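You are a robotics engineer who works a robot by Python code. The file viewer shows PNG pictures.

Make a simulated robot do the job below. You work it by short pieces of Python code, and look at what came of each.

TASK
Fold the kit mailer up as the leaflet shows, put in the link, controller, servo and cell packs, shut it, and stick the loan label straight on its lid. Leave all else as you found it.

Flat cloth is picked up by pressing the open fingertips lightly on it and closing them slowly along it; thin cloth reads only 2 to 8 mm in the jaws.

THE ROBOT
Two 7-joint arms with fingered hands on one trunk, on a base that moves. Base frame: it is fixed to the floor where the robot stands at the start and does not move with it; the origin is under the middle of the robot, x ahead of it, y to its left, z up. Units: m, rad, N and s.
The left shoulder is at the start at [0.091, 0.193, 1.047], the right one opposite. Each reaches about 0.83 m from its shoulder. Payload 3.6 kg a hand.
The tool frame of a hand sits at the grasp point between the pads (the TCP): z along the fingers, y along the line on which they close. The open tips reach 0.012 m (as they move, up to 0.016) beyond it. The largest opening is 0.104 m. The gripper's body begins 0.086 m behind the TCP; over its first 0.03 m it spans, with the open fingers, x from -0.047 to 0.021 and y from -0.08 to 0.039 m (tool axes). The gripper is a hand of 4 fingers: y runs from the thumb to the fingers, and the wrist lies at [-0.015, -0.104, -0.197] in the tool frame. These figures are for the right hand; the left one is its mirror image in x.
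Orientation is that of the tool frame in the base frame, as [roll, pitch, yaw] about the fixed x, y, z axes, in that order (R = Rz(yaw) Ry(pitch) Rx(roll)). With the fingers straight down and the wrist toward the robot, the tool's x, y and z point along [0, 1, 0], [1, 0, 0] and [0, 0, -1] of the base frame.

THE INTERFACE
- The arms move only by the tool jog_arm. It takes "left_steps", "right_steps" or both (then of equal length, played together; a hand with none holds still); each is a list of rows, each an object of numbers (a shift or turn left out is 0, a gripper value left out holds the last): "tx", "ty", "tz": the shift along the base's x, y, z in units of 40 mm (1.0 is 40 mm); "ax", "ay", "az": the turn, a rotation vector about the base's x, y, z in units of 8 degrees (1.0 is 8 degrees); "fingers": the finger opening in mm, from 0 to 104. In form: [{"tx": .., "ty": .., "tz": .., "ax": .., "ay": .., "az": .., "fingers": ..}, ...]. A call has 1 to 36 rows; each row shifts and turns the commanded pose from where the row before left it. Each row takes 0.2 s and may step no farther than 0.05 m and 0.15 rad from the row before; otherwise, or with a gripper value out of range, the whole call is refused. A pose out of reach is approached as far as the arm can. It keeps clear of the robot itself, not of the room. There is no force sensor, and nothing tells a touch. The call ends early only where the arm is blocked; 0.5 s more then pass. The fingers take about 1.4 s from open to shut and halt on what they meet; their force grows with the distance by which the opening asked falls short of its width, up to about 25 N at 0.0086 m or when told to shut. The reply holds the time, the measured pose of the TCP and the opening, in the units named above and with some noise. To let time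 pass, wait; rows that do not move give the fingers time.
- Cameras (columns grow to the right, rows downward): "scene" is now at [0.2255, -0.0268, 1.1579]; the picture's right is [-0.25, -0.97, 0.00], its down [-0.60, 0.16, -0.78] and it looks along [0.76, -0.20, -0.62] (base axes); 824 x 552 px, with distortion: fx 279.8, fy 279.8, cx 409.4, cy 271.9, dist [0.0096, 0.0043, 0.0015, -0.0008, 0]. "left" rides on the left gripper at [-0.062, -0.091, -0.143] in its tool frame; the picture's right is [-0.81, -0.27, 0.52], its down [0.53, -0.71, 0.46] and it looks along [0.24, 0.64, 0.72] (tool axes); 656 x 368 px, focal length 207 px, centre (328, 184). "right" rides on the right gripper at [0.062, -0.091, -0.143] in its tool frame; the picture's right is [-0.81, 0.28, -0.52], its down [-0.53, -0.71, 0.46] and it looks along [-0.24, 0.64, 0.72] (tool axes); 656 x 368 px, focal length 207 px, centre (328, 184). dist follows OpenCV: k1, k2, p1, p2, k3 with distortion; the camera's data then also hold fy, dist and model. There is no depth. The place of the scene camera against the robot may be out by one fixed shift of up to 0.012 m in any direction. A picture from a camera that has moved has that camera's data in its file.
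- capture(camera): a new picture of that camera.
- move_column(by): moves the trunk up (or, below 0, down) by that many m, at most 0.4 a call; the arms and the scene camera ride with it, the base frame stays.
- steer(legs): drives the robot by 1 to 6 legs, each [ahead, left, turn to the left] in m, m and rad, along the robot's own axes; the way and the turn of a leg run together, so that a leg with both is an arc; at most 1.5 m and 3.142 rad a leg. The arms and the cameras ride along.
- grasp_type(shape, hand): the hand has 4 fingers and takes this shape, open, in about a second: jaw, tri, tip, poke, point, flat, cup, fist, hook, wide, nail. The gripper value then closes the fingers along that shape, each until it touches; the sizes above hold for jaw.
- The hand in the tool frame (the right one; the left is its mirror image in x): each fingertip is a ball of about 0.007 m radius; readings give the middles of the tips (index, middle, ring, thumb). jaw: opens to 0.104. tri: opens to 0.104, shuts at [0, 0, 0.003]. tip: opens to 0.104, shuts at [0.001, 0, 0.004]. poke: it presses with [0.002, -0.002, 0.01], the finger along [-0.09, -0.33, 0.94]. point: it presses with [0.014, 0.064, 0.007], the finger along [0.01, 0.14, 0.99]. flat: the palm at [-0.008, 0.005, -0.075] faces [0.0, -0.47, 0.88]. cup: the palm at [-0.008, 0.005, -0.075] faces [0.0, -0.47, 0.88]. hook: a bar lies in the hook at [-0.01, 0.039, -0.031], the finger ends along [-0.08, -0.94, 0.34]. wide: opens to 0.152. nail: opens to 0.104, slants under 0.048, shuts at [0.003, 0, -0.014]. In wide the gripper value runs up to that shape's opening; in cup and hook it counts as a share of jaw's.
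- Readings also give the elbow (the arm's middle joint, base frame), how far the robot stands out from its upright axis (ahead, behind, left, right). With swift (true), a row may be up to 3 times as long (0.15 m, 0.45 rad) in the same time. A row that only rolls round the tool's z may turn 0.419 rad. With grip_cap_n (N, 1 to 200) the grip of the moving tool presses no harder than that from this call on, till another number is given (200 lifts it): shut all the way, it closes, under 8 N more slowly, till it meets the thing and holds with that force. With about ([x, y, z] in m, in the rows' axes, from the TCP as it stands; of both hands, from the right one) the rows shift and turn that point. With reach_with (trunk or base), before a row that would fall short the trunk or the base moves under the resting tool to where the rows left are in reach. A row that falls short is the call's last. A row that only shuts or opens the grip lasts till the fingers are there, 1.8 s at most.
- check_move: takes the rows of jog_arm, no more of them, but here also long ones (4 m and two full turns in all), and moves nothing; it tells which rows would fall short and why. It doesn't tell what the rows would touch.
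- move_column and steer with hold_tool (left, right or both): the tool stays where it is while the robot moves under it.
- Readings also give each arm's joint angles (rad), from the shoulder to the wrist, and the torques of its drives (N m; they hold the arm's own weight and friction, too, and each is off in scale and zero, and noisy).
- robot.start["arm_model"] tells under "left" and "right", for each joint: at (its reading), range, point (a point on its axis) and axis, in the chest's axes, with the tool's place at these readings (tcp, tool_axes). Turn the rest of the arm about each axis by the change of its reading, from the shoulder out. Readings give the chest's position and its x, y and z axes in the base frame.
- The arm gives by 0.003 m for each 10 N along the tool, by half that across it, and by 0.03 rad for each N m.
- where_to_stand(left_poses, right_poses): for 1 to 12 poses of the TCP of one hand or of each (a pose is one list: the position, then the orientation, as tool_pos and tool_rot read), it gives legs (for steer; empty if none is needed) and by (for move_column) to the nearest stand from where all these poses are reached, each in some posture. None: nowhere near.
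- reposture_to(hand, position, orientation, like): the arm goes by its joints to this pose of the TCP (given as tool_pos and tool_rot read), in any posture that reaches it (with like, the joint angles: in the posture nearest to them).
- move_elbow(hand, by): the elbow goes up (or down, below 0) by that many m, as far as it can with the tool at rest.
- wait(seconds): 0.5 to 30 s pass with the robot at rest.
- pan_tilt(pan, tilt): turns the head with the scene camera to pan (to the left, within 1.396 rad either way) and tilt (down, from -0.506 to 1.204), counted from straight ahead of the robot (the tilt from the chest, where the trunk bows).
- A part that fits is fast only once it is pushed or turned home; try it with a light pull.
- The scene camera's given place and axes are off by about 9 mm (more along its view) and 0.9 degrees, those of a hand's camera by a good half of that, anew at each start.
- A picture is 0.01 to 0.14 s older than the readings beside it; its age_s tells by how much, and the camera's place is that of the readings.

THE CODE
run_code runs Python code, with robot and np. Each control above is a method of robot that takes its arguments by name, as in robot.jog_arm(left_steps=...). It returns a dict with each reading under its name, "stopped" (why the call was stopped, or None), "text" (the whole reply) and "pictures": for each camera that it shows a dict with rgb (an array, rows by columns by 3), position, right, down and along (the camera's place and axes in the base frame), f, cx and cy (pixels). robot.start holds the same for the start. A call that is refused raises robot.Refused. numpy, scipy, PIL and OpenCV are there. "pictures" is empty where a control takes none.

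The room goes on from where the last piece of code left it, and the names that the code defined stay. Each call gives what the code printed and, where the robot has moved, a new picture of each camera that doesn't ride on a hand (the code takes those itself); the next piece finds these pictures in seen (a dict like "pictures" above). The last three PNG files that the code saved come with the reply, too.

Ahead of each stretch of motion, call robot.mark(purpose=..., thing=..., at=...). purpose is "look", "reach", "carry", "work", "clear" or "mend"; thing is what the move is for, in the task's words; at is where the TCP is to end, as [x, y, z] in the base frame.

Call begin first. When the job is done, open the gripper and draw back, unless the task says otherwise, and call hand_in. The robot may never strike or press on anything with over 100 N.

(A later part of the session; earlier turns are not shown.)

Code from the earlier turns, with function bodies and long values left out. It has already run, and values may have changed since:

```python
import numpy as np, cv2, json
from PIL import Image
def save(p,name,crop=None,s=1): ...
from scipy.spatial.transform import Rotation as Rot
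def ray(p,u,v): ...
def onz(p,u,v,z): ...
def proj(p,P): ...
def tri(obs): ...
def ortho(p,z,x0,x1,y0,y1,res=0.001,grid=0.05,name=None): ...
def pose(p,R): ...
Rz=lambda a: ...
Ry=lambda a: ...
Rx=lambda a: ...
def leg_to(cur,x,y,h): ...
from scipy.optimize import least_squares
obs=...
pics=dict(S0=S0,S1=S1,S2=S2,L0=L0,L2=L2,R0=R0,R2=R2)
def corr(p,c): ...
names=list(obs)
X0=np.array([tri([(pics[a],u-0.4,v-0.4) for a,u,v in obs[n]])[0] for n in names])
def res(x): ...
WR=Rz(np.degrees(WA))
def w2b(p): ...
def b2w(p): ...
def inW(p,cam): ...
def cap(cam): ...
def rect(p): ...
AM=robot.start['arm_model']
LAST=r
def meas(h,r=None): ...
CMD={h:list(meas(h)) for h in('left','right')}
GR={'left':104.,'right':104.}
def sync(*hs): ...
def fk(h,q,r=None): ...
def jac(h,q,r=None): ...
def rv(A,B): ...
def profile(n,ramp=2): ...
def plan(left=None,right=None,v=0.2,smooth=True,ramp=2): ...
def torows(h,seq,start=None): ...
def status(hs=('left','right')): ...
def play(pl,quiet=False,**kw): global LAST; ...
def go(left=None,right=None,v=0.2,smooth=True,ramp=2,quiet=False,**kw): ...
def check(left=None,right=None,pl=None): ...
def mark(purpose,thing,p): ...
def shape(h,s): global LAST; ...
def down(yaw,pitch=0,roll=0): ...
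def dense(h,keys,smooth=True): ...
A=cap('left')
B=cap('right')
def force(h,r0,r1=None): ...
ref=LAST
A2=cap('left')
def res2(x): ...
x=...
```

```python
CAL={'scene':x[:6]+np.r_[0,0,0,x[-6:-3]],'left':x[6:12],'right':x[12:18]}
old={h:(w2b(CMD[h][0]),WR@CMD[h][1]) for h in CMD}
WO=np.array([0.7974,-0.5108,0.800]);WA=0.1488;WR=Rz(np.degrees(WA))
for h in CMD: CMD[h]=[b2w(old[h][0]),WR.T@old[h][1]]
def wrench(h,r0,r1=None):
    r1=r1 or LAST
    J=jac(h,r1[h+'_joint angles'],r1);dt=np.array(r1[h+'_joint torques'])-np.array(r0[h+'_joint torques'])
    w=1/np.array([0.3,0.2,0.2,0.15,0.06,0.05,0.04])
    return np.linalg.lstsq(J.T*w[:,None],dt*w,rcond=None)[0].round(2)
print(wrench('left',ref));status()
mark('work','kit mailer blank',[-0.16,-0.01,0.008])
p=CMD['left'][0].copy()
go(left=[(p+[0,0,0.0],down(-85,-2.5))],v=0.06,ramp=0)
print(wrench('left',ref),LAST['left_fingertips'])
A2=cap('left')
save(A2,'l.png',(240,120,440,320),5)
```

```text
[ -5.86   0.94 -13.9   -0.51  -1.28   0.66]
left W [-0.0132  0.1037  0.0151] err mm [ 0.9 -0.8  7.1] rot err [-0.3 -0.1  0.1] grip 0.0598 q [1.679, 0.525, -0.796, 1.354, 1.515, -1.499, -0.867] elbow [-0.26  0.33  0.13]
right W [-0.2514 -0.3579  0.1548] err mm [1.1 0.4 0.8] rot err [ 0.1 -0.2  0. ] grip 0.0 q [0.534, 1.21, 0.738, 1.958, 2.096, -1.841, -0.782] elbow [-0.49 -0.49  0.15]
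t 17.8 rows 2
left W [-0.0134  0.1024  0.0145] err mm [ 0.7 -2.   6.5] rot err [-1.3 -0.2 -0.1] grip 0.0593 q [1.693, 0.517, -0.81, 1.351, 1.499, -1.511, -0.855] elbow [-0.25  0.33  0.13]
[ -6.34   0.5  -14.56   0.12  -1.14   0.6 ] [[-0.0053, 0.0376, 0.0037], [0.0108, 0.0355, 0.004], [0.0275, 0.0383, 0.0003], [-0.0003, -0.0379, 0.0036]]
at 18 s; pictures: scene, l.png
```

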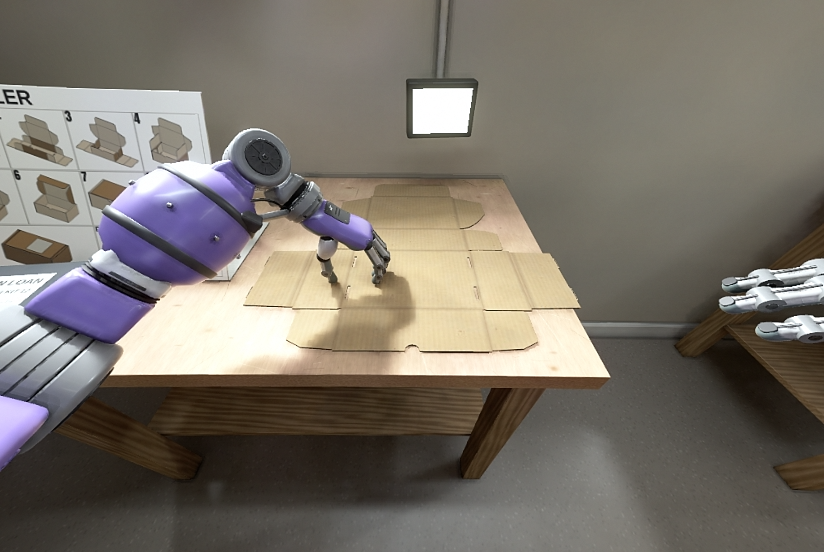

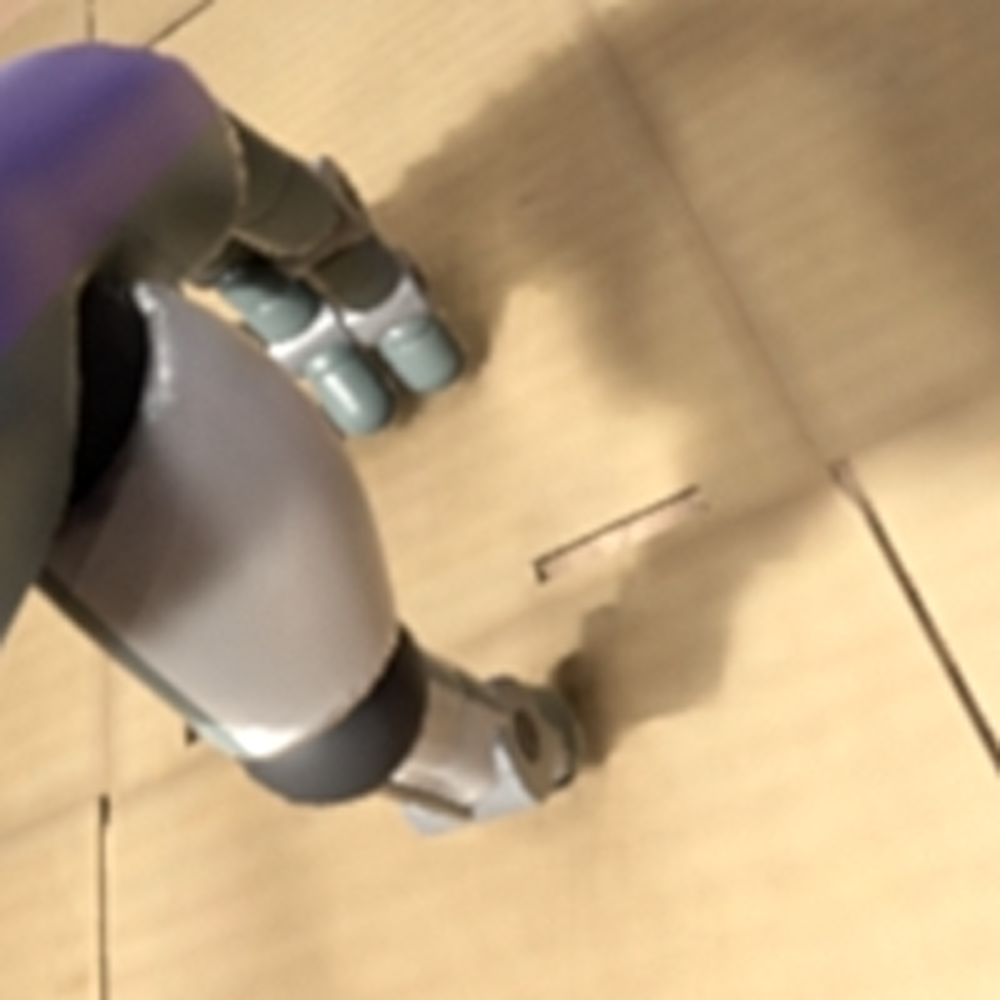

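```python
p=CMD['left'][0].copy()
mark('carry','kit mailer blank',p+[-0.145,-0.175,0])
go(left=[p+[-0.145,-0.175,0.001]],right=[([-0.33,-0.50,0.10],down(85,5))],v=0.12)
print(wrench('left',ref),LAST['left_fingertips'])
S=cap('scene');ortho(S,0.0015,-0.35,0.28,-0.5,0.15,res=0.0006,name='a.png')
```

```text
t 20.8 rows 12
left W [-0.1571 -0.0704  0.0147] err mm [2.  0.2 5.7] rot err [-1.2 -0.3  0.2] grip 0.0596 q [1.585, 0.326, -0.983, 1.901, 1.21, -1.442, -0.185] elbow [-0.25  0.27  0.09]
right W [-0.331  -0.5007  0.0985] err mm [-1.  -0.7 -1.5] rot err [-0.2  0.2  0.2] grip 0.0 q [-0.347, 1.21, 1.337, 1.56, 2.136, -2.012, -1.55] elbow [-0.57 -0.5   0.2 ]
[ -6.55  -3.64 -15.86   0.41  -0.83   0.45] [[-0.0063, 0.0396, 0.0041], [0.0108, 0.0355, 0.004], [0.0275, 0.0383, 0.0003], [-0.0003, -0.0379, 0.0036]]
at 21 s; pictures: scene, a.png
```

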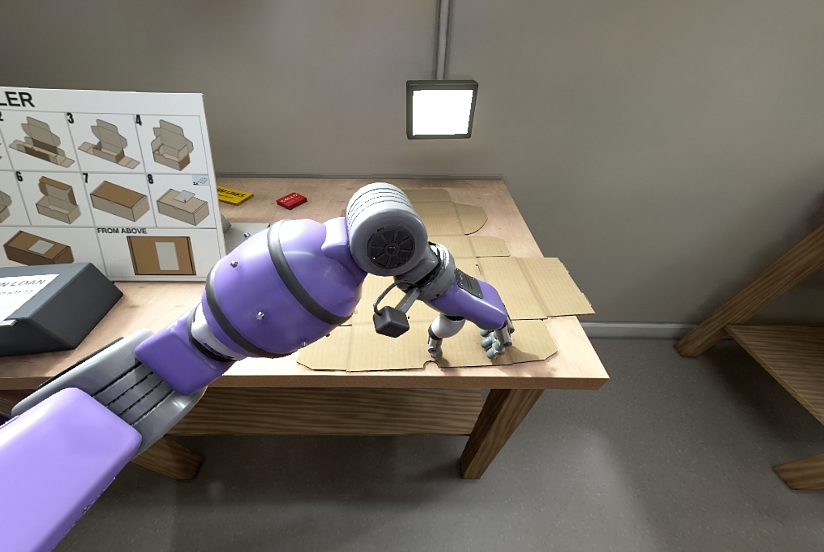

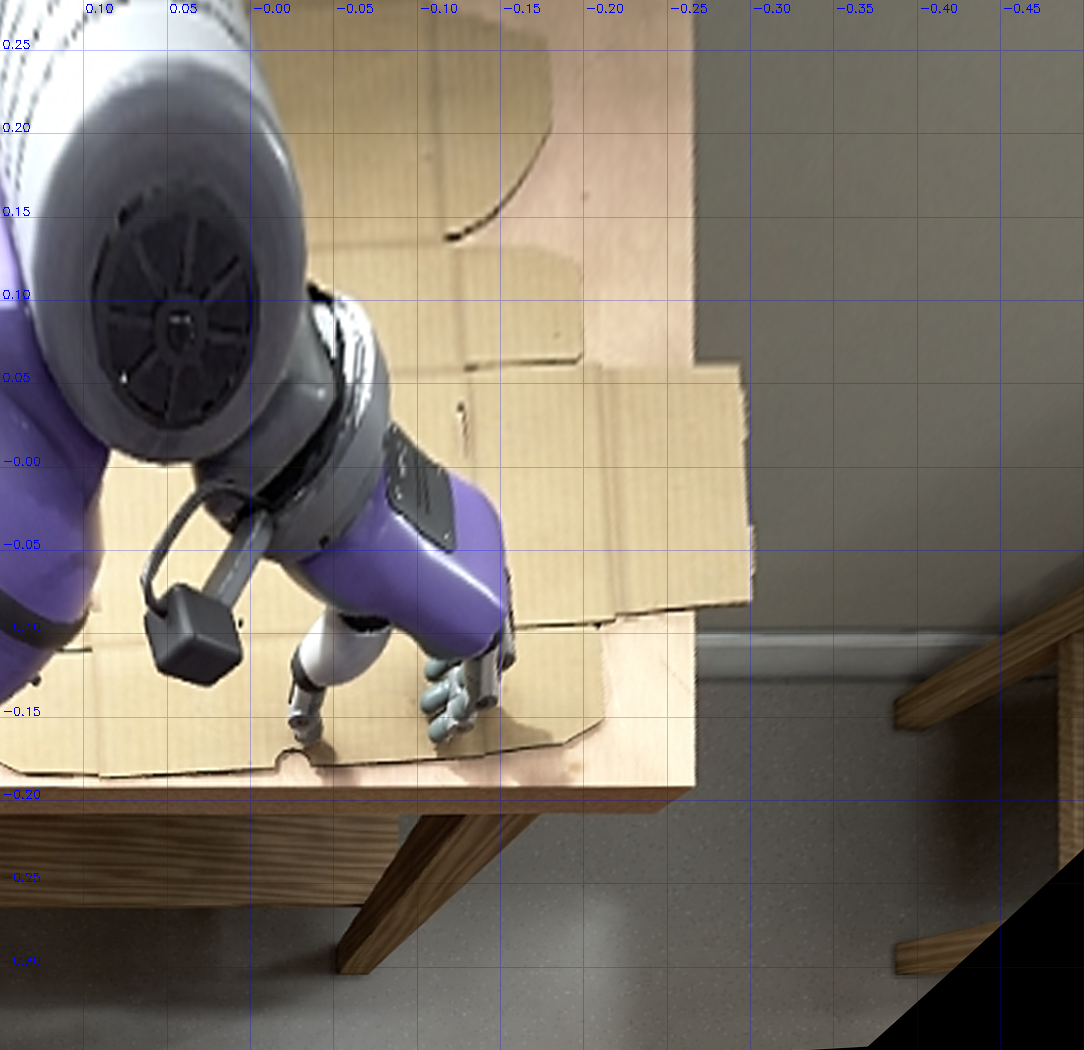

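```python
def hinge(p,ax,a):
    T=np.eye(4);R=Rot.from_rotvec(np.array(ax,float)*np.radians(a)).as_matrix();T[:3,:3]=R;T[:3,3]=np.array(p)-R@np.array(p);return T
def frames(s):
    g=lambda k:s.get(k,0.);B=np.eye(4);B[:3,:3]=Rz(g('yaw'));B[:3,3]=[g('x'),g('y'),0.001+g('z')]
    F={'base':B}
    F['front']=B@hinge([-0.077,0,0],[0,1,0],g('front'));F['back']=B@hinge([0.077,0,0],[0,-1,0],g('back'))
    F['lid']=F['back']@hinge([0.155,0,0],[0,-1,0],g('lid'));F['tuck']=F['lid']@hinge([0.305,0,0],[0,-1,0],g('tuck'))
    for n,k in(('L',1),('R',-1)):
        F['ef'+n]=F['front']@hinge([0,k*0.1145,0],[k,0,0],g('ef'+n));F['eb'+n]=F['back']@hinge([0,k*0.1145,0],[k,0,0],g('eb'+n))
        F['du'+n]=F['lid']@hinge([0,k*0.107,0],[k,0,0],g('du'+n));F['so'+n]=B@hinge([0,k*0.117,0],[k,0,0],g('so'+n))
        F['sp'+n]=F['so'+n]@hinge([0,k*0.197,0],[k,0,0],g('si'+n)/2);F['si'+n]=F['sp'+n]@hinge([0,k*0.204,0],[k,0,0],g('si'+n)/2)
    return F
POLY={'base':[(-.077,-.117),(-.077,.117),(.077,.117),(.077,-.117)],'front':[(-.077,-.1145),(-.156,-.1145),(-.156,-.011),(-.146,0),(-.156,.011),(-.156,.1145),(-.077,.1145)],
'back':[(.077,-.1145),(.155,-.1145),(.155,.1145),(.077,.1145)],'lid':[(.155,-.107),(.305,-.107),(.305,.107),(.155,.107)],'tuck':[(.305,-.103),(.362,-.102),(.375,-.088),(.375,.088),(.362,.102),(.305,.103)]}
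for n,k in(('L',1),('R',-1)):
    m=lambda l:[(a,k*b) for a,b in l]
    POLY['ef'+n]=m([(-.081,.1145),(-.081,.1875),(-.137,.1875),(-.151,.162),(-.154,.1145)]);POLY['eb'+n]=m([(.081,.1145),(.081,.1875),(.137,.1875),(.150,.162),(.153,.1145)])
    POLY['du'+n]=m([(.157,.107),(.162,.126),(.185,.152),(.220,.176),(.274,.176),(.296,.107)]);POLY['so'+n]=m([(-.078,.117),(-.078,.197),(.078,.197),(.078,.117)])
    POLY['sp'+n]=m([(-.074,.197),(-.074,.204),(.074,.204),(.074,.197)]);POLY['si'+n]=m([(-.074,.204),(-.071,.280),(.071,.280),(.074,.204)])
def pt(s,n,x,y,z=0.): return (frames(s)[n]@[x,y,z,1])[:3]
def overlay(p,s,name,crop=None,sc=3,only=None,pts=None,alpha=0.55):
    crop=crop or(0,0,p['rgb'].shape[1],p['rgb'].shape[0])
    im=cv2.resize(p['rgb'][crop[1]:crop[3],crop[0]:crop[2]],None,fx=sc,fy=sc,interpolation=cv2.INTER_CUBIC);ov=im.copy()
    f=lambda P:((proj(p,P)-crop[:2]+0.5)*sc-0.5)
    if s:
        F=frames(s)
        for n,pl in POLY.items():
            if only and n not in only: continue
            P=np.array([(F[n]@[a,b,0,1])[:3] for a,b in pl]);uv=f(P)
            if (np.abs(uv)<8000).all(): cv2.polylines(ov,[(uv*16).astype(np.int32)],True,(0,90,255),1,cv2.LINE_AA,4)
    for P in pts or []: cv2.circle(ov,tuple(int(v) for v in f(np.array(P))),4,(255,0,0),1)
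    im=cv2.addWeighted(im,1-alpha,ov,alpha,0)
    if name: Image.fromarray(im).save(name)
    return im
def px(u,v,crop,sc): return ((u+0.5)/sc-0.5+crop[0],(v+0.5)/sc-0.5+crop[1])
def fit(s,keys,ob):
    def f(x):
        t=dict(s,**dict(zip(keys,x)));return np.concatenate([proj(p,pt(t,n,a,b))-uv for p,n,a,b,uv in ob]+[(np.array(x)-[s.get(k,0) for k in keys])*1e-3])
    so=least_squares(f,[s.get(k,0.) for k in keys],x_scale=[0.001 if k in 'xyz' else 1 for k in keys])
    print('fit',dict(zip(keys,so.x.round(4).tolist())),'res',so.fun[:2*len(ob)].round(1).tolist());return dict(s,**dict(zip(keys,map(float,so.x))))
BX=dict(x=-0.020,y=-0.016,yaw=3.0)
def drive(x,y,h=0,**kw):
    global LAST
    t=w2b([x,y,0]);LAST=robot.steer(legs=[leg_to(LAST['robot x, y, heading'],t[0],t[1],WA+np.radians(h))],**kw)
    print('stopped',LAST['stopped'],'at',b2w([*LAST['robot x, y, heading'][:2],0])[:2].round(4),round(np.degrees(LAST['robot x, y, heading'][2]-WA),2),LAST['stands out'])
mark('mend','kit mailer blank',[-0.17,0.04,0.10])
go(left=[[-0.159,-0.06,0.05],([-0.15,0.06,0.10],down(-85)),([-0.14,0.19,0.11])])
drive(-0.62,-0.15);sync();status()
S=cap('scene');overlay(S,BX,'a.png',(150,150,600,420),3)
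```

```text
t 23.3 rows 10
left W [-0.1413  0.1923  0.1071] err mm [-1.3  2.3 -2.9] rot err [ 0.1 -0.  -0. ] grip 0.0604 q [1.529, 0.909, -0.496, 1.915, 1.766, -1.67, -0.621] elbow [-0.34  0.43  0.15]
stopped None at [-0.6203 -0.1505] 0.53 [0.521, 0.288, 0.508, 0.689]
left W [-0.1596  0.0406  0.1087] err mm [0. 0. 0.] rot err [0. 0. 0.] grip 0.0604 q [1.532, 0.908, -0.497, 1.915, 1.765, -1.672, -0.618] elbow [-0.36  0.28  0.15]
right W [-0.3507 -0.6501  0.0989] err mm [0. 0. 0.] rot err [0. 0. 0.] grip 0.0 q [-0.346, 1.208, 1.339, 1.56, 2.136, -2.012, -1.548] elbow [-0.59 -0.64  0.2 ]
at 25 s; pictures: scene, a.png
```

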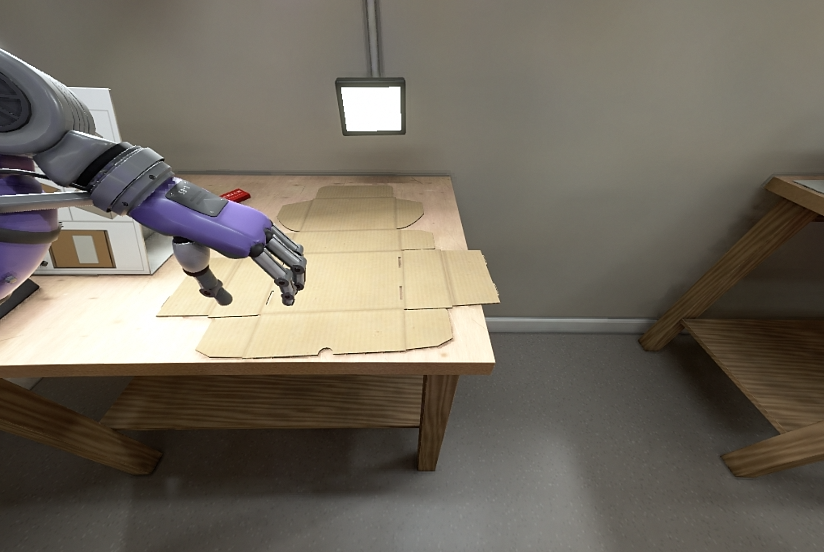

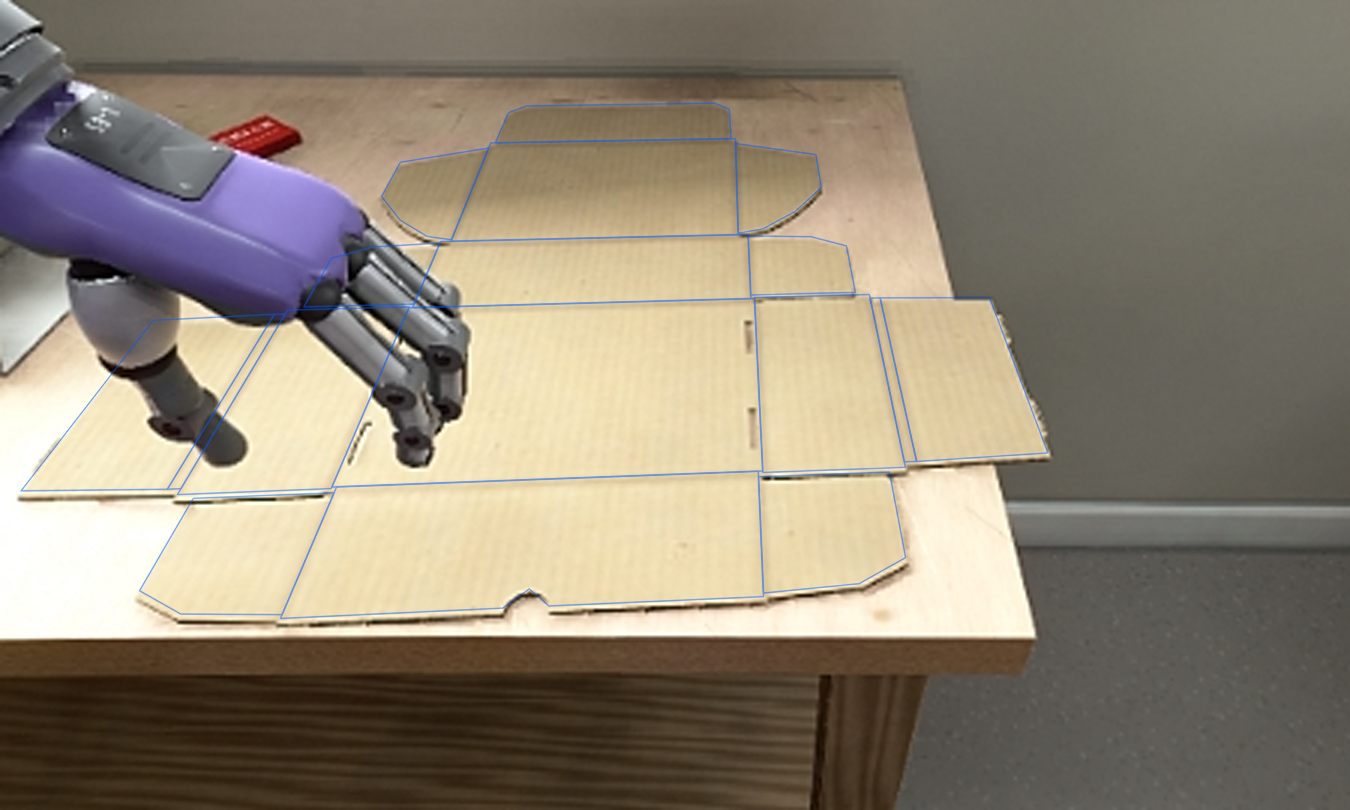

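```python
BX=dict(x=-0.023,y=-0.016,yaw=3.0)
MID=np.array([-0.0104,0.1027,-0.017])
def tk(tip,R,off=None,g=None): return (np.array(tip,float)-R@(MID if off is None else np.array(off)),R,g)
def tips(h):
    p,R=meas(h);return (np.array(LAST[h+'_fingertips'])@R.T+p).round(4)
Rr=down(45,10)
T0=pt(BX,'base',0.055,-0.035)
keys=[tk([-0.22,-0.36,0.13],down(65,8)),tk([T0[0]-0.02,T0[1]-0.03,0.06],Rr),tk([T0[0],T0[1],0.016],Rr)]
check(right=keys)
mark('reach','kit mailer blank',keys[-1][0])
go(right=keys);print(tips('right'));ref=LAST
for z in (0.007,0.003,-0.001):
    go(right=[tk([T0[0],T0[1],z],Rr)],v=0.06,ramp=0,quiet=True)
    p,R=meas('right');F=force('right',ref);print(z,(p-CMD['right'][0]).round(4),F,LAST['right_fingertips'],tips('right')[:,2])
    if F[2]<-8: break
```

```text
14 rows: right hand would fall short: row 14 (row 14: joint 1, 2 at its end (1 is at the shoulder); short by 0.016 m and 0.0 rad; another posture of the arm reaches the last pose; with reach_with the robot looks for a place from which the rows are in reach)
right fingertips at the last pose, as now bent (base frame): [[0.814, -0.547, 0.819], [0.838, -0.55, 0.82], [0.852, -0.571, 0.822], [0.766, -0.564, 0.838]]
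t 29.1 rows 19
right W [-0.049  -0.1165 -0.003 ] err mm [-6.  -6.4 15.6] rot err [-0.3  0.4  0. ] grip 0.0 q [-1.122, 2.562, 1.543, 1.813, 0.932, -0.791, 0.677] elbow [-0.25 -0.49  0.2 ]
[[ 0.0064 -0.046   0.0334]
 [ 0.0291 -0.0517  0.0346]
 [ 0.0393 -0.0744  0.0373]
 [-0.0436 -0.0539  0.0528]]
0.007 [-0.0068 -0.0082  0.0154] [ 0.3 -0.2  0.3] [[0.0107, 0.0938, -0.0212], [-0.0094, 0.1059, -0.0204], [-0.0326, 0.0976, -0.0246], [0.0405, 0.0566, -0.0471]] [0.0244 0.0257 0.0285 0.0437]
0.003 [-0.0064 -0.0075  0.0159] [ 0.  -0.4 -0.1] [[0.0107, 0.0938, -0.0212], [-0.0094, 0.1059, -0.0204], [-0.0326, 0.0976, -0.0246], [0.0405, 0.0566, -0.0471]] [0.0208 0.0221 0.0248 0.0402]
-0.001 [-0.0072 -0.0074  0.0148] [-0.1 -0.3  0.1] [[0.0107, 0.0938, -0.0212], [-0.0094, 0.1059, -0.0204], [-0.0326, 0.0976, -0.0246], [0.0405, 0.0566, -0.0471]] [0.0157 0.017  0.0198 0.035 ]
at 31 s; pictures: scene
```

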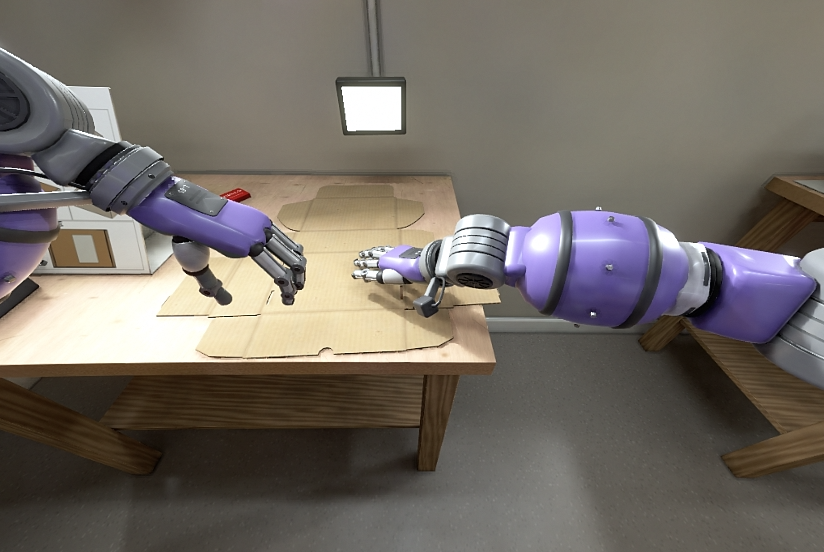

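```python
print(LAST['text'])
STD=set(robot.start.keys())
_play=play
def play(pl,quiet=False,**kw):
    global LAST
    n=len(next(iter(pl.values())));m=int(np.ceil(n/36));k=int(np.ceil(n/m))
    for i in range(0,n,k):
        a={h+'_steps':torows(h,s[i:i+k]) for h,s in pl.items()}
        LAST=robot.jog_arm(**a,**kw)
        for h,s in pl.items(): CMD[h]=list(s[i:i+k][-1][:2]);GR[h]=s[i:i+k][-1][2]
        ex={q:LAST[q] for q in LAST if q not in STD}
        if LAST['stopped'] or ex:
            print('STOPPED',LAST['stopped'],ex);status(pl.keys())
            if LAST['stopped'] or 'short' in str(ex): sync(*pl.keys());raise RuntimeError('stopped')
    if not quiet: print('t',LAST['time'],'rows',n);status(pl.keys())
def ok(left=None,right=None,pl=None):
    pl=pl or plan(left,right,0.25,ramp=0);n=len(next(iter(pl.values())));idx=np.unique(np.linspace(0,n-1,min(n,36)).round().astype(int))
    r=robot.check_move(**{h+'_steps':torows(h,[s[i] for i in idx]) for h,s in pl.items()})
    t=r['text'].split('\n')[0]
    if 'every row is in reach' not in t: print(len(idx),'rows:',r['text'][:700]);return False
    return True
_go=go
def go(left=None,right=None,v=0.2,smooth=True,ramp=2,quiet=False,chk=True,**kw):
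    pl=plan(left,right,v,smooth,ramp)
    if chk and not ok(pl=pl): raise RuntimeError('not in reach; nothing moved')
    play(pl,quiet,**kw)
sync('right');p=CMD['right'][0];print(tips('right'))
print(ok(right=[p+[0,0,-0.016],p+[-0.122,-0.159,-0.016]]))
```

```text
time: 30.8
left_tool_pos: [0.6341, -0.492, 0.907]
left_tool_rot: [-3.138, -0.002, 0.233]
left_grip_width: 0.0604
left_shape: jaw
left_fingertips: [[-0.0065, 0.0376, 0.0039], [0.0115, 0.0368, 0.0033], [0.0275, 0.0383, 0.0003], [-0.0003, -0.0379, 0.0036]]
left_joint angles: [1.536, 0.908, -0.497, 1.915, 1.766, -1.672, -0.618]
left_joint torques: [16.34, 4.6, 4.54, 2.4, 0.0, 0.54, 0.14]
left_elbow: [0.4071, -0.2833, 0.9479]
right_tool_pos: [0.7652, -0.6345, 0.7792]
right_tool_rot: [2.974, 0.002, 2.506]
right_grip_width: 0.0
right_shape: flat
right_fingertips: [[0.0107, 0.0938, -0.0212], [-0.0094, 0.1059, -0.0204], [-0.0326, 0.0976, -0.0246], [0.0405, 0.0566, -0.0471]]
right_joint angles: [-1.169, 2.562, 1.548, 1.801, 0.888, -0.773, 0.674]
right_joint torques: [16.34, -0.79, 7.58, 1.62, -0.34, 0.69, 0.14]
right_elbow: [0.6149, -1.0251, 0.989]
right joints allow a turn about the tool's z of: [0.0, -0.175]
trunk travel left (down, up): [-0.279, 0.257]
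robot x, y, heading: [0.2063, -0.7515, 0.158]
stands out: [0.669, 0.288, 0.509, 0.4]
chest position: [0.2806, -0.7385, 1.0622]
chest axes: [[0.8062, 0.1258, -0.5781], [-0.1542, 0.988, 0.0], [0.5712, 0.0891, 0.816]]
head pan, tilt: [0.0, 0.752]
[[ 0.005  -0.047   0.0157]
 [ 0.0278 -0.0526  0.017 ]
 [ 0.0379 -0.0753  0.0198]
 [-0.0451 -0.0549  0.035 ]]
True
at 31 s; pictures: scene
```

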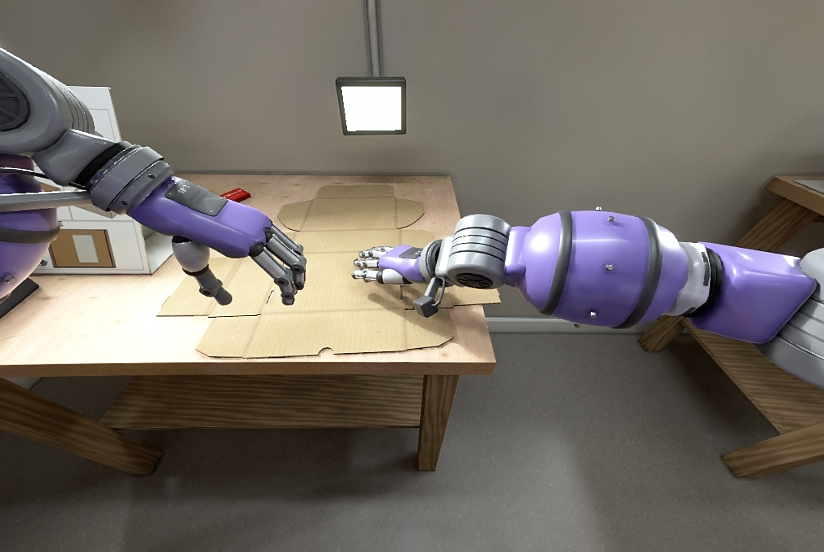

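```python
STD|={'right joints allow a turn about the tool\'s z of','left joints allow a turn about the tool\'s z of'}
ref=LAST;p0=CMD['right'][0].copy()
mark('carry','kit mailer blank',p0+[-0.122,-0.159,-0.016])
for dz in (-0.012,-0.016,-0.020):
    go(right=[p0+[0,0,dz]],v=0.06,ramp=0,quiet=True)
    p,R=meas('right');F=force('right',ref);print(dz,(p-CMD['right'][0]).round(4),F,LAST['right_fingertips'],tips('right')[:,2])
    if F[2]<-5: break
p0=CMD['right'][0].copy()
go(right=[p0+[-0.03,-0.04,0]],v=0.1);print(force('right',ref),tips('right'))
S=cap('scene');overlay(S,dict(BX,x=BX['x']-0.03,y=BX['y']-0.04),'a.png',(150,150,600,420),3)
```

```text
2 rows: right hand would fall short: row 2 (row 2: joint 1, 2 at its end (1 is at the shoulder); short by 0.006 m and 0.0 rad; another posture of the arm reaches the last pose; with reach_with the robot looks for a place from which the rows are in reach)
right fingertips at the last pose, as now bent (base frame): [[0.81, -0.557, 0.806], [0.834, -0.56, 0.807], [0.847, -0.581, 0.809], [0.762, -0.574, 0.825]]
Traceback (most recent call last):
  File "code22", line 6, in <module>
    go(right=[p0+[0,0,dz]],v=0.06,ramp=0,quiet=True)
    ~~^^^^^^^^^^^^^^^^^^^^^^^^^^^^^^^^^^^^^^^^^^^^^^
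  File "code21", line 26, in go
    if chk and not ok(pl=pl): raise RuntimeError('not in reach; nothing moved')
                              ^^^^^^^^^^^^^^^^^^^^^^^^^^^^^^^^^^^^^^^^^^^^^^^^^
RuntimeError: not in reach; nothing moved
at 31 s; pictures: scene
```

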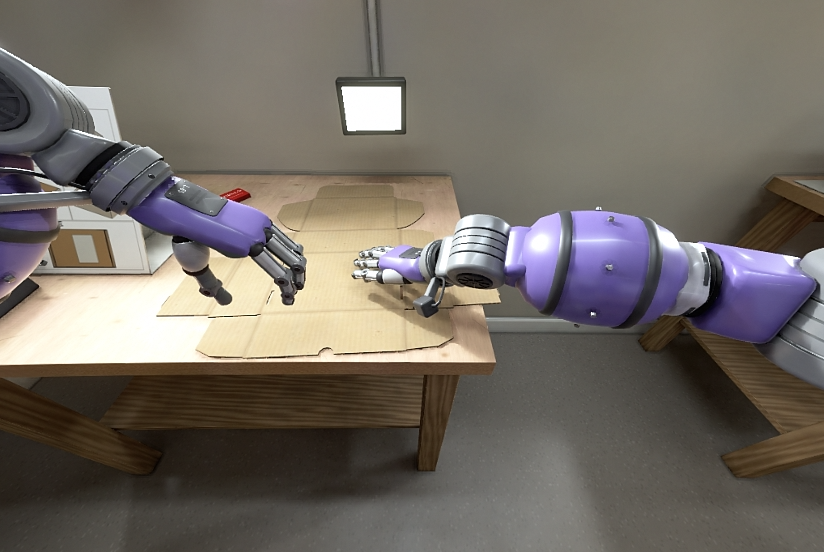

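```python
MID=np.array([-0.0094,0.1059,-0.0204])
for ro in(-3,0,3):
    R=down(45,5,ro);print(ro,(np.array(LAST['right_fingertips'])@R.T)[:,2].round(4))
Rr=down(45,5,-3)
ref=LAST
for z in (0.006,0.002,-0.002):
    go(right=[tk([0.020,-0.060,z],Rr)],v=0.06,ramp=0,quiet=True)
    p,R=meas('right');F=force('right',ref);print(z,(p-CMD['right'][0]).round(4),F,LAST['right_fingertips'],tips('right')[:,2])
    if F[2]<-5: break
p0=CMD['right'][0].copy()
go(right=[p0+[-0.03,-0.04,0]],v=0.1);print(force('right',ref),tips('right'))
S=cap('scene');overlay(S,dict(BX,x=BX['x']-0.03,y=BX['y']-0.04),'a.png',(150,150,600,420),3)
```

```text
-3 [0.0287 0.03   0.0347 0.0497]
0 [0.0293 0.0296 0.033  0.0519]
3 [0.0298 0.029  0.0313 0.0539]
3 rows: right hand would fall short: row 2 (row 2: joint 1, 2 at its end (1 is at the shoulder); short by 0.004 m and 0.035 rad; another posture of the arm reaches the last pose; with reach_with the robot looks for a place from which the rows are in reach)
right fingertips at the last pose, as now bent (base frame): [[0.803, -0.566, 0.807], [0.827, -0.568, 0.808], [0.841, -0.589, 0.812], [0.755, -0.58, 0.827]]
Traceback (most recent call last):
  File "code23", line 8, in <module>
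    go(right=[tk([0.020,-0.060,z],Rr)],v=0.06,ramp=0,quiet=True)
    ~~^^^^^^^^^^^^^^^^^^^^^^^^^^^^^^^^^^^^^^^^^^^^^^^^^^^^^^^^^^
  File "code21", line 26, in go
    if chk and not ok(pl=pl): raise RuntimeError('not in reach; nothing moved')
                              ^^^^^^^^^^^^^^^^^^^^^^^^^^^^^^^^^^^^^^^^^^^^^^^^^
RuntimeError: not in reach; nothing moved
at 31 s; pictures: scene
```

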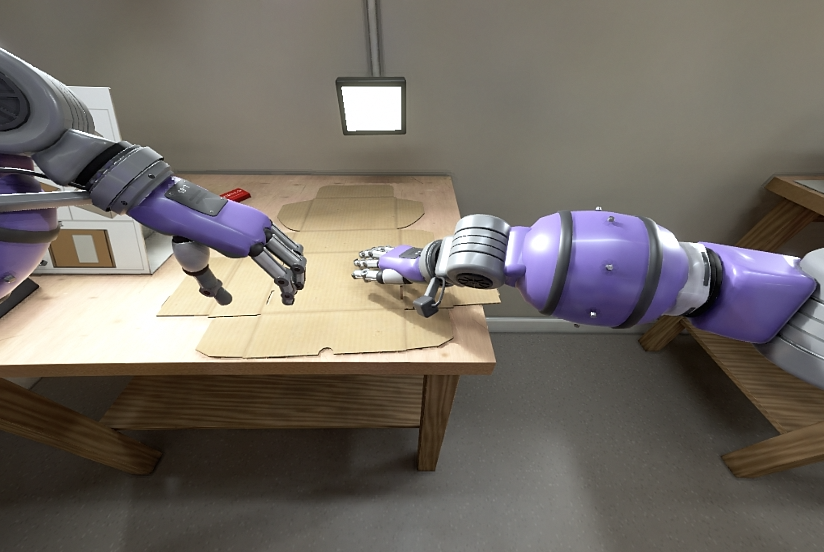

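```python
Rr=down(45,9,3)
ref=LAST
for z in (0.006,0.002,-0.002):
    go(right=([tk([0.010,-0.066,0.014],Rr)] if z>0.005 else [])+[tk([0.005,-0.070,z],Rr)],v=0.08,ramp=0,quiet=True)
    p,R=meas('right');F=force('right',ref);print(z,(p-CMD['right'][0]).round(4),F,LAST['right_fingertips'],tips('right')[:,2])
    if (p-CMD['right'][0])[2]>0.003: break
p0=CMD['right'][0].copy()
go(right=[p0+[-0.03,-0.04,0]],v=0.1);print(force('right',ref),tips('right'))
S=cap('scene');overlay(S,dict(BX,x=BX['x']-0.03,y=BX['y']-0.04),'a.png',(150,150,600,420),3)
```

```text
0.006 [ 0.0013 -0.0002  0.0026] [ 0.5  0.2 -1.8] [[0.0101, 0.0961, -0.0214], [-0.01, 0.1073, -0.0198], [-0.0326, 0.0976, -0.0246], [0.0405, 0.0566, -0.0471]] [0.0101 0.0093 0.0112 0.0304]
0.002 [ 0.0005 -0.0021  0.0045] [ 0.5  0.3 -4.9] [[0.0126, 0.0952, -0.0225], [-0.0111, 0.1076, -0.0225], [-0.0325, 0.0989, -0.0247], [0.0405, 0.0566, -0.0471]] [0.0095 0.0104 0.01   0.0285]
t 33.9 rows 4
right W [-0.1037 -0.1748 -0.0319] err mm [ 0.5 -0.4  2.3] rot err [ 0.8 -0.9  0.2] grip 0.0 q [-0.949, 2.353, 1.201, 2.039, 0.773, -0.559, 0.932] elbow [-0.29 -0.54  0.24]
[ 0.4  0.1 -8.9] [[-0.048  -0.103   0.0104]
 [-0.0232 -0.1097  0.0069]
 [-0.014  -0.1324  0.0083]
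 [-0.0975 -0.1146  0.0265]]
at 34 s; pictures: scene, a.png
```

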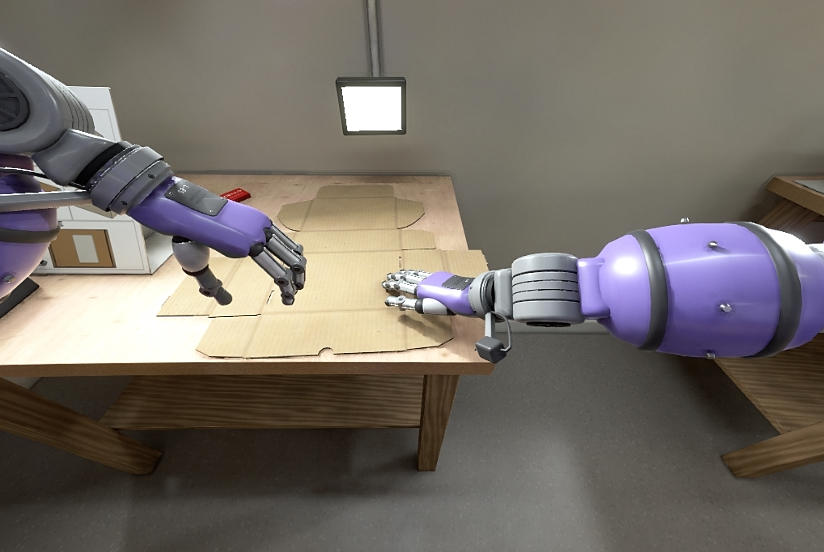

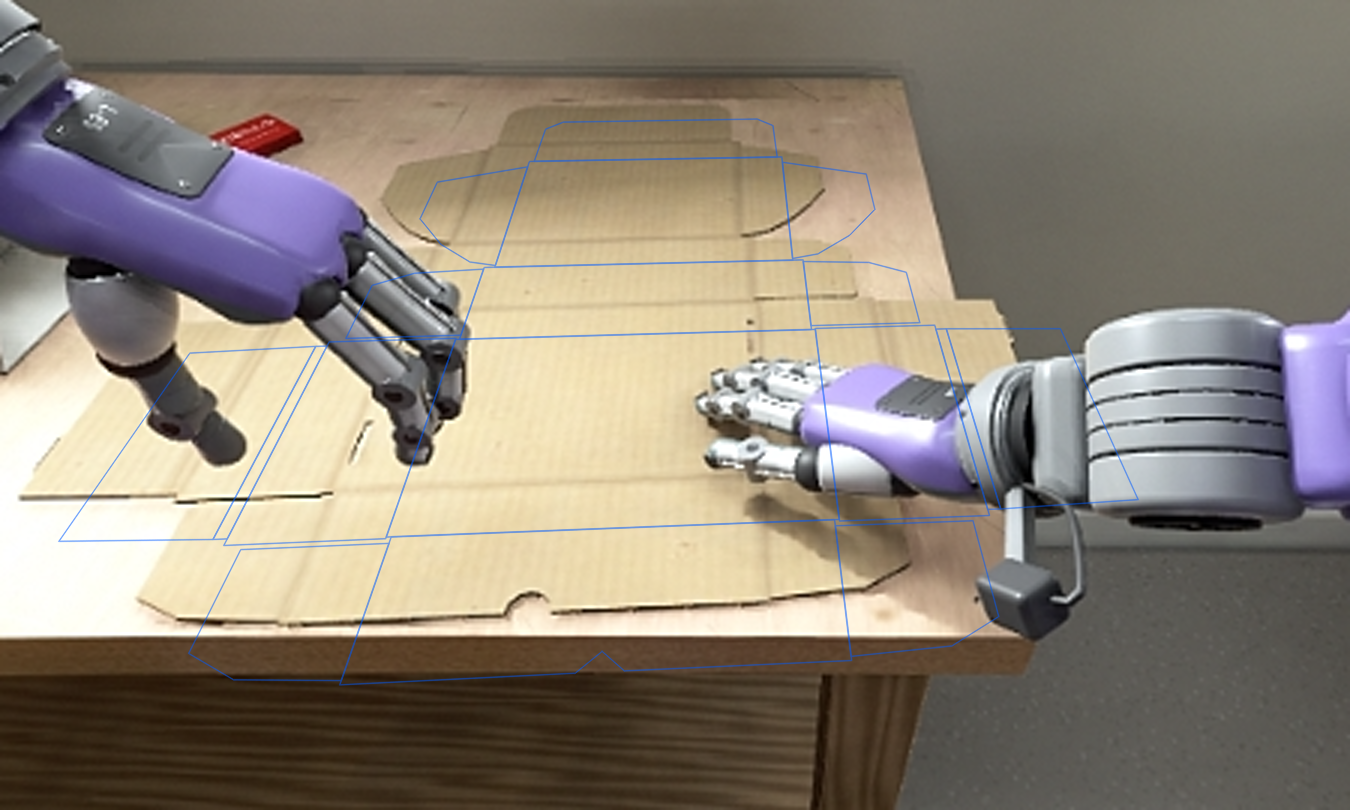

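```python
def ik(h,p,R,q0,r=None,wel=None):
    lo,hi=np.array(AM[h]['range']).T
    def f(q):
        P,RR,pts,ax=fk(h,q,r);o=[*(P-p)*100,*rv(RR,R)*20,*(q-q0)*0.05]
        if wel is not None: o.append((pts[3][2]-wel)*10)
        return o
    s=least_squares(f,np.clip(q0,lo+1e-3,hi-1e-3),bounds=(lo,hi));P,RR,pts,ax=fk(h,s.x,r)
    return s.x,np.linalg.norm(P-p),np.linalg.norm(rv(RR,R)),pts
def iks(h,p,R,els=(0.0,0.08,0.16,0.24),q0=None):
    for e in els:
        q,ep,er,pts=ik(h,np.array(p),R,np.array(q0 or [1.2,0.7,-0.6,1.6,1.5,-0.8,-0.3]),wel=e)
        print('  q',q.round(2),'err %.3f %.3f'%(ep,er),'elbow',pts[3].round(2),'wrist',pts[5].round(2))
Rp=down(55,85)
PIN=pt(BX,'base',-0.056,-0.268);print(PIN)
for P in(PIN-Rp[:,2]*0.06,PIN,PIN+[-0.122,-0.159,0]): print(P);iks('right',P,Rp,els=(-0.03,0.05,0.12))
keys=[tk([-0.04,-0.14,0.06],down(45,9)),([-0.20,-0.36,0.09],down(55,35)),(PIN-Rp[:,2]*0.07,Rp),PIN]
print(ok(right=keys))
```

```text
[-0.06489722 -0.28656353  0.001     ]
[-0.09918085 -0.33552562  0.00622934]
  q [ 0.65  0.43  0.05  1.42  2.65 -1.19 -1.93] err 0.000 0.000 elbow [-0.49 -0.47 -0.03] wrist [-0.2  -0.51 -0.08]
  q [ 0.66  0.56 -0.12  1.42  2.86 -1.14 -2.07] err 0.000 0.002 elbow [-0.49 -0.5  -0.01] wrist [-0.2  -0.51 -0.08]
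  q [ 0.66  0.57 -0.12  1.42  2.86 -1.14 -2.07] err 0.000 0.005 elbow [-0.49 -0.51 -0.01] wrist [-0.2  -0.51 -0.08]
[-0.06489722 -0.28656353  0.001     ]
  q [ 0.77  0.39 -0.11  1.34  2.67 -1.11 -2.03] err 0.000 0.000 elbow [-0.45 -0.46 -0.03] wrist [-0.17 -0.46 -0.09]
  q [ 0.79  0.5  -0.26  1.34  2.86 -1.07 -2.14] err 0.000 0.002 elbow [-0.45 -0.48 -0.02] wrist [-0.17 -0.46 -0.09]
  q [ 0.79  0.5  -0.26  1.34  2.86 -1.07 -2.14] err 0.000 0.005 elbow [-0.45 -0.48 -0.02] wrist [-0.17 -0.46 -0.08]
[-0.18689722 -0.44556353  0.001     ]
  q [ 0.49  0.41  0.46  1.39  2.57 -1.52 -1.72] err 0.000 0.000 elbow [-0.54 -0.48 -0.03] wrist [-0.29 -0.62 -0.09]
  q [ 0.4   0.62  0.22  1.39  2.86 -1.42 -1.94] err 0.000 0.002 elbow [-0.55 -0.53  0.  ] wrist [-0.29 -0.62 -0.09]
  q [ 0.4   0.63  0.22  1.39  2.86 -1.42 -1.94] err 0.000 0.005 elbow [-0.55 -0.53  0.  ] wrist [-0.29 -0.62 -0.08]
True
at 34 s; pictures: scene
```

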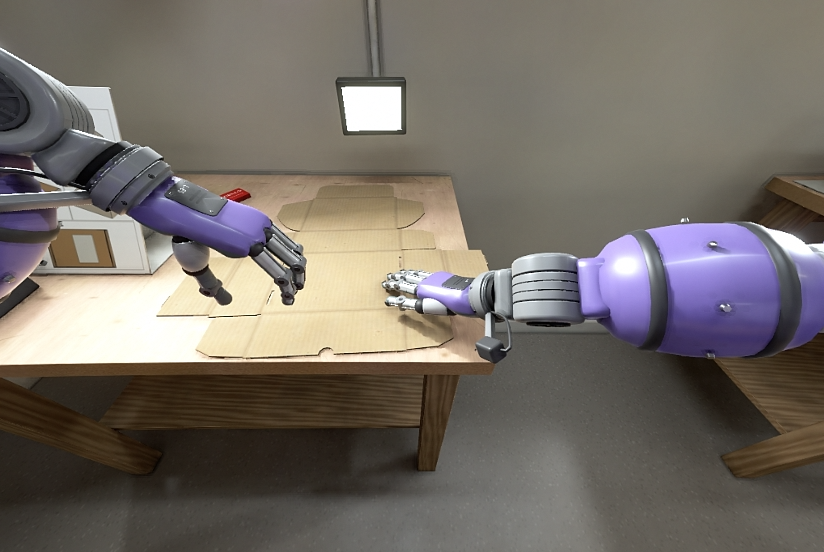

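```python
PIN=pt(BX,'base',-0.056,-0.269)
mark('mend','kit mailer blank',PIN)
go(right=[tk([-0.04,-0.14,0.05],down(45,9)),([-0.19,-0.35,0.07],down(55,30)),([-0.17,-0.42,0.04],down(55,62))])
shape('right','jaw')
print(ok(right=[(PIN-Rp[:,2]*0.05,Rp,40),PIN,PIN+[-0.122,-0.159,0]]))
```

```text
t 37.0 rows 13
right W [-0.1699 -0.421   0.0412] err mm [ 0.1 -1.   1.2] rot err [ 0.6 -0.1  0.1] grip 0.0959 q [0.244, 0.846, 0.318, 1.796, 2.646, -0.997, -1.655] elbow [-0.57 -0.58  0.06]
right jaw [[0.0056, 0.06, 0.0019], [-0.011, 0.0613, 0.004], [-0.0279, 0.0633, -0.0014], [0.0098, -0.0527, 0.0035]] 0.0971
True
at 38 s; pictures: scene
```

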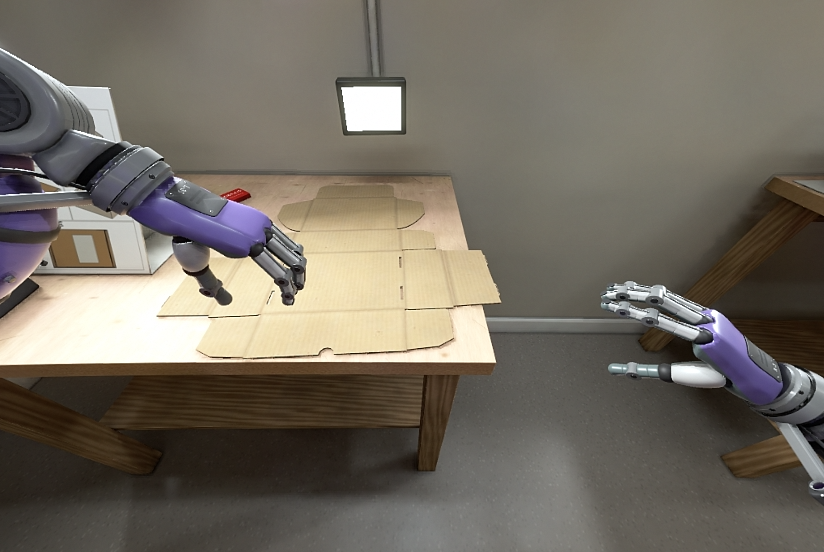

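```python
go(right=[(PIN-Rp[:,2]*0.05,Rp,34),(PIN-Rp[:,2]*0.004,Rp,30)],v=0.16)
print(tips('right'))
S=cap('scene');B=cap('right')
overlay(S,BX,'a.png',(420,230,620,380),6,pts=list(tips('right')))
overlay(B,BX,'r.png',(160,40,480,300),4,pts=list(tips('right')))
```

```text
t 40.4 rows 8
right W [-0.0659 -0.291   0.0015] err mm [ 1.3 -0.2  0.2] rot err [ 0.4 -0.2  0.1] grip 0.0271 q [0.759, 0.267, 0.075, 1.351, 2.463, -1.196, -1.888] elbow [-0.46 -0.43 -0.04]
[[-0.0671 -0.2829  0.0212]
 [-0.054  -0.2927  0.0226]
 [-0.0429 -0.3051  0.0232]
 [-0.065  -0.2889 -0.0181]]
at 40 s; pictures: scene, a.png, r.png
```

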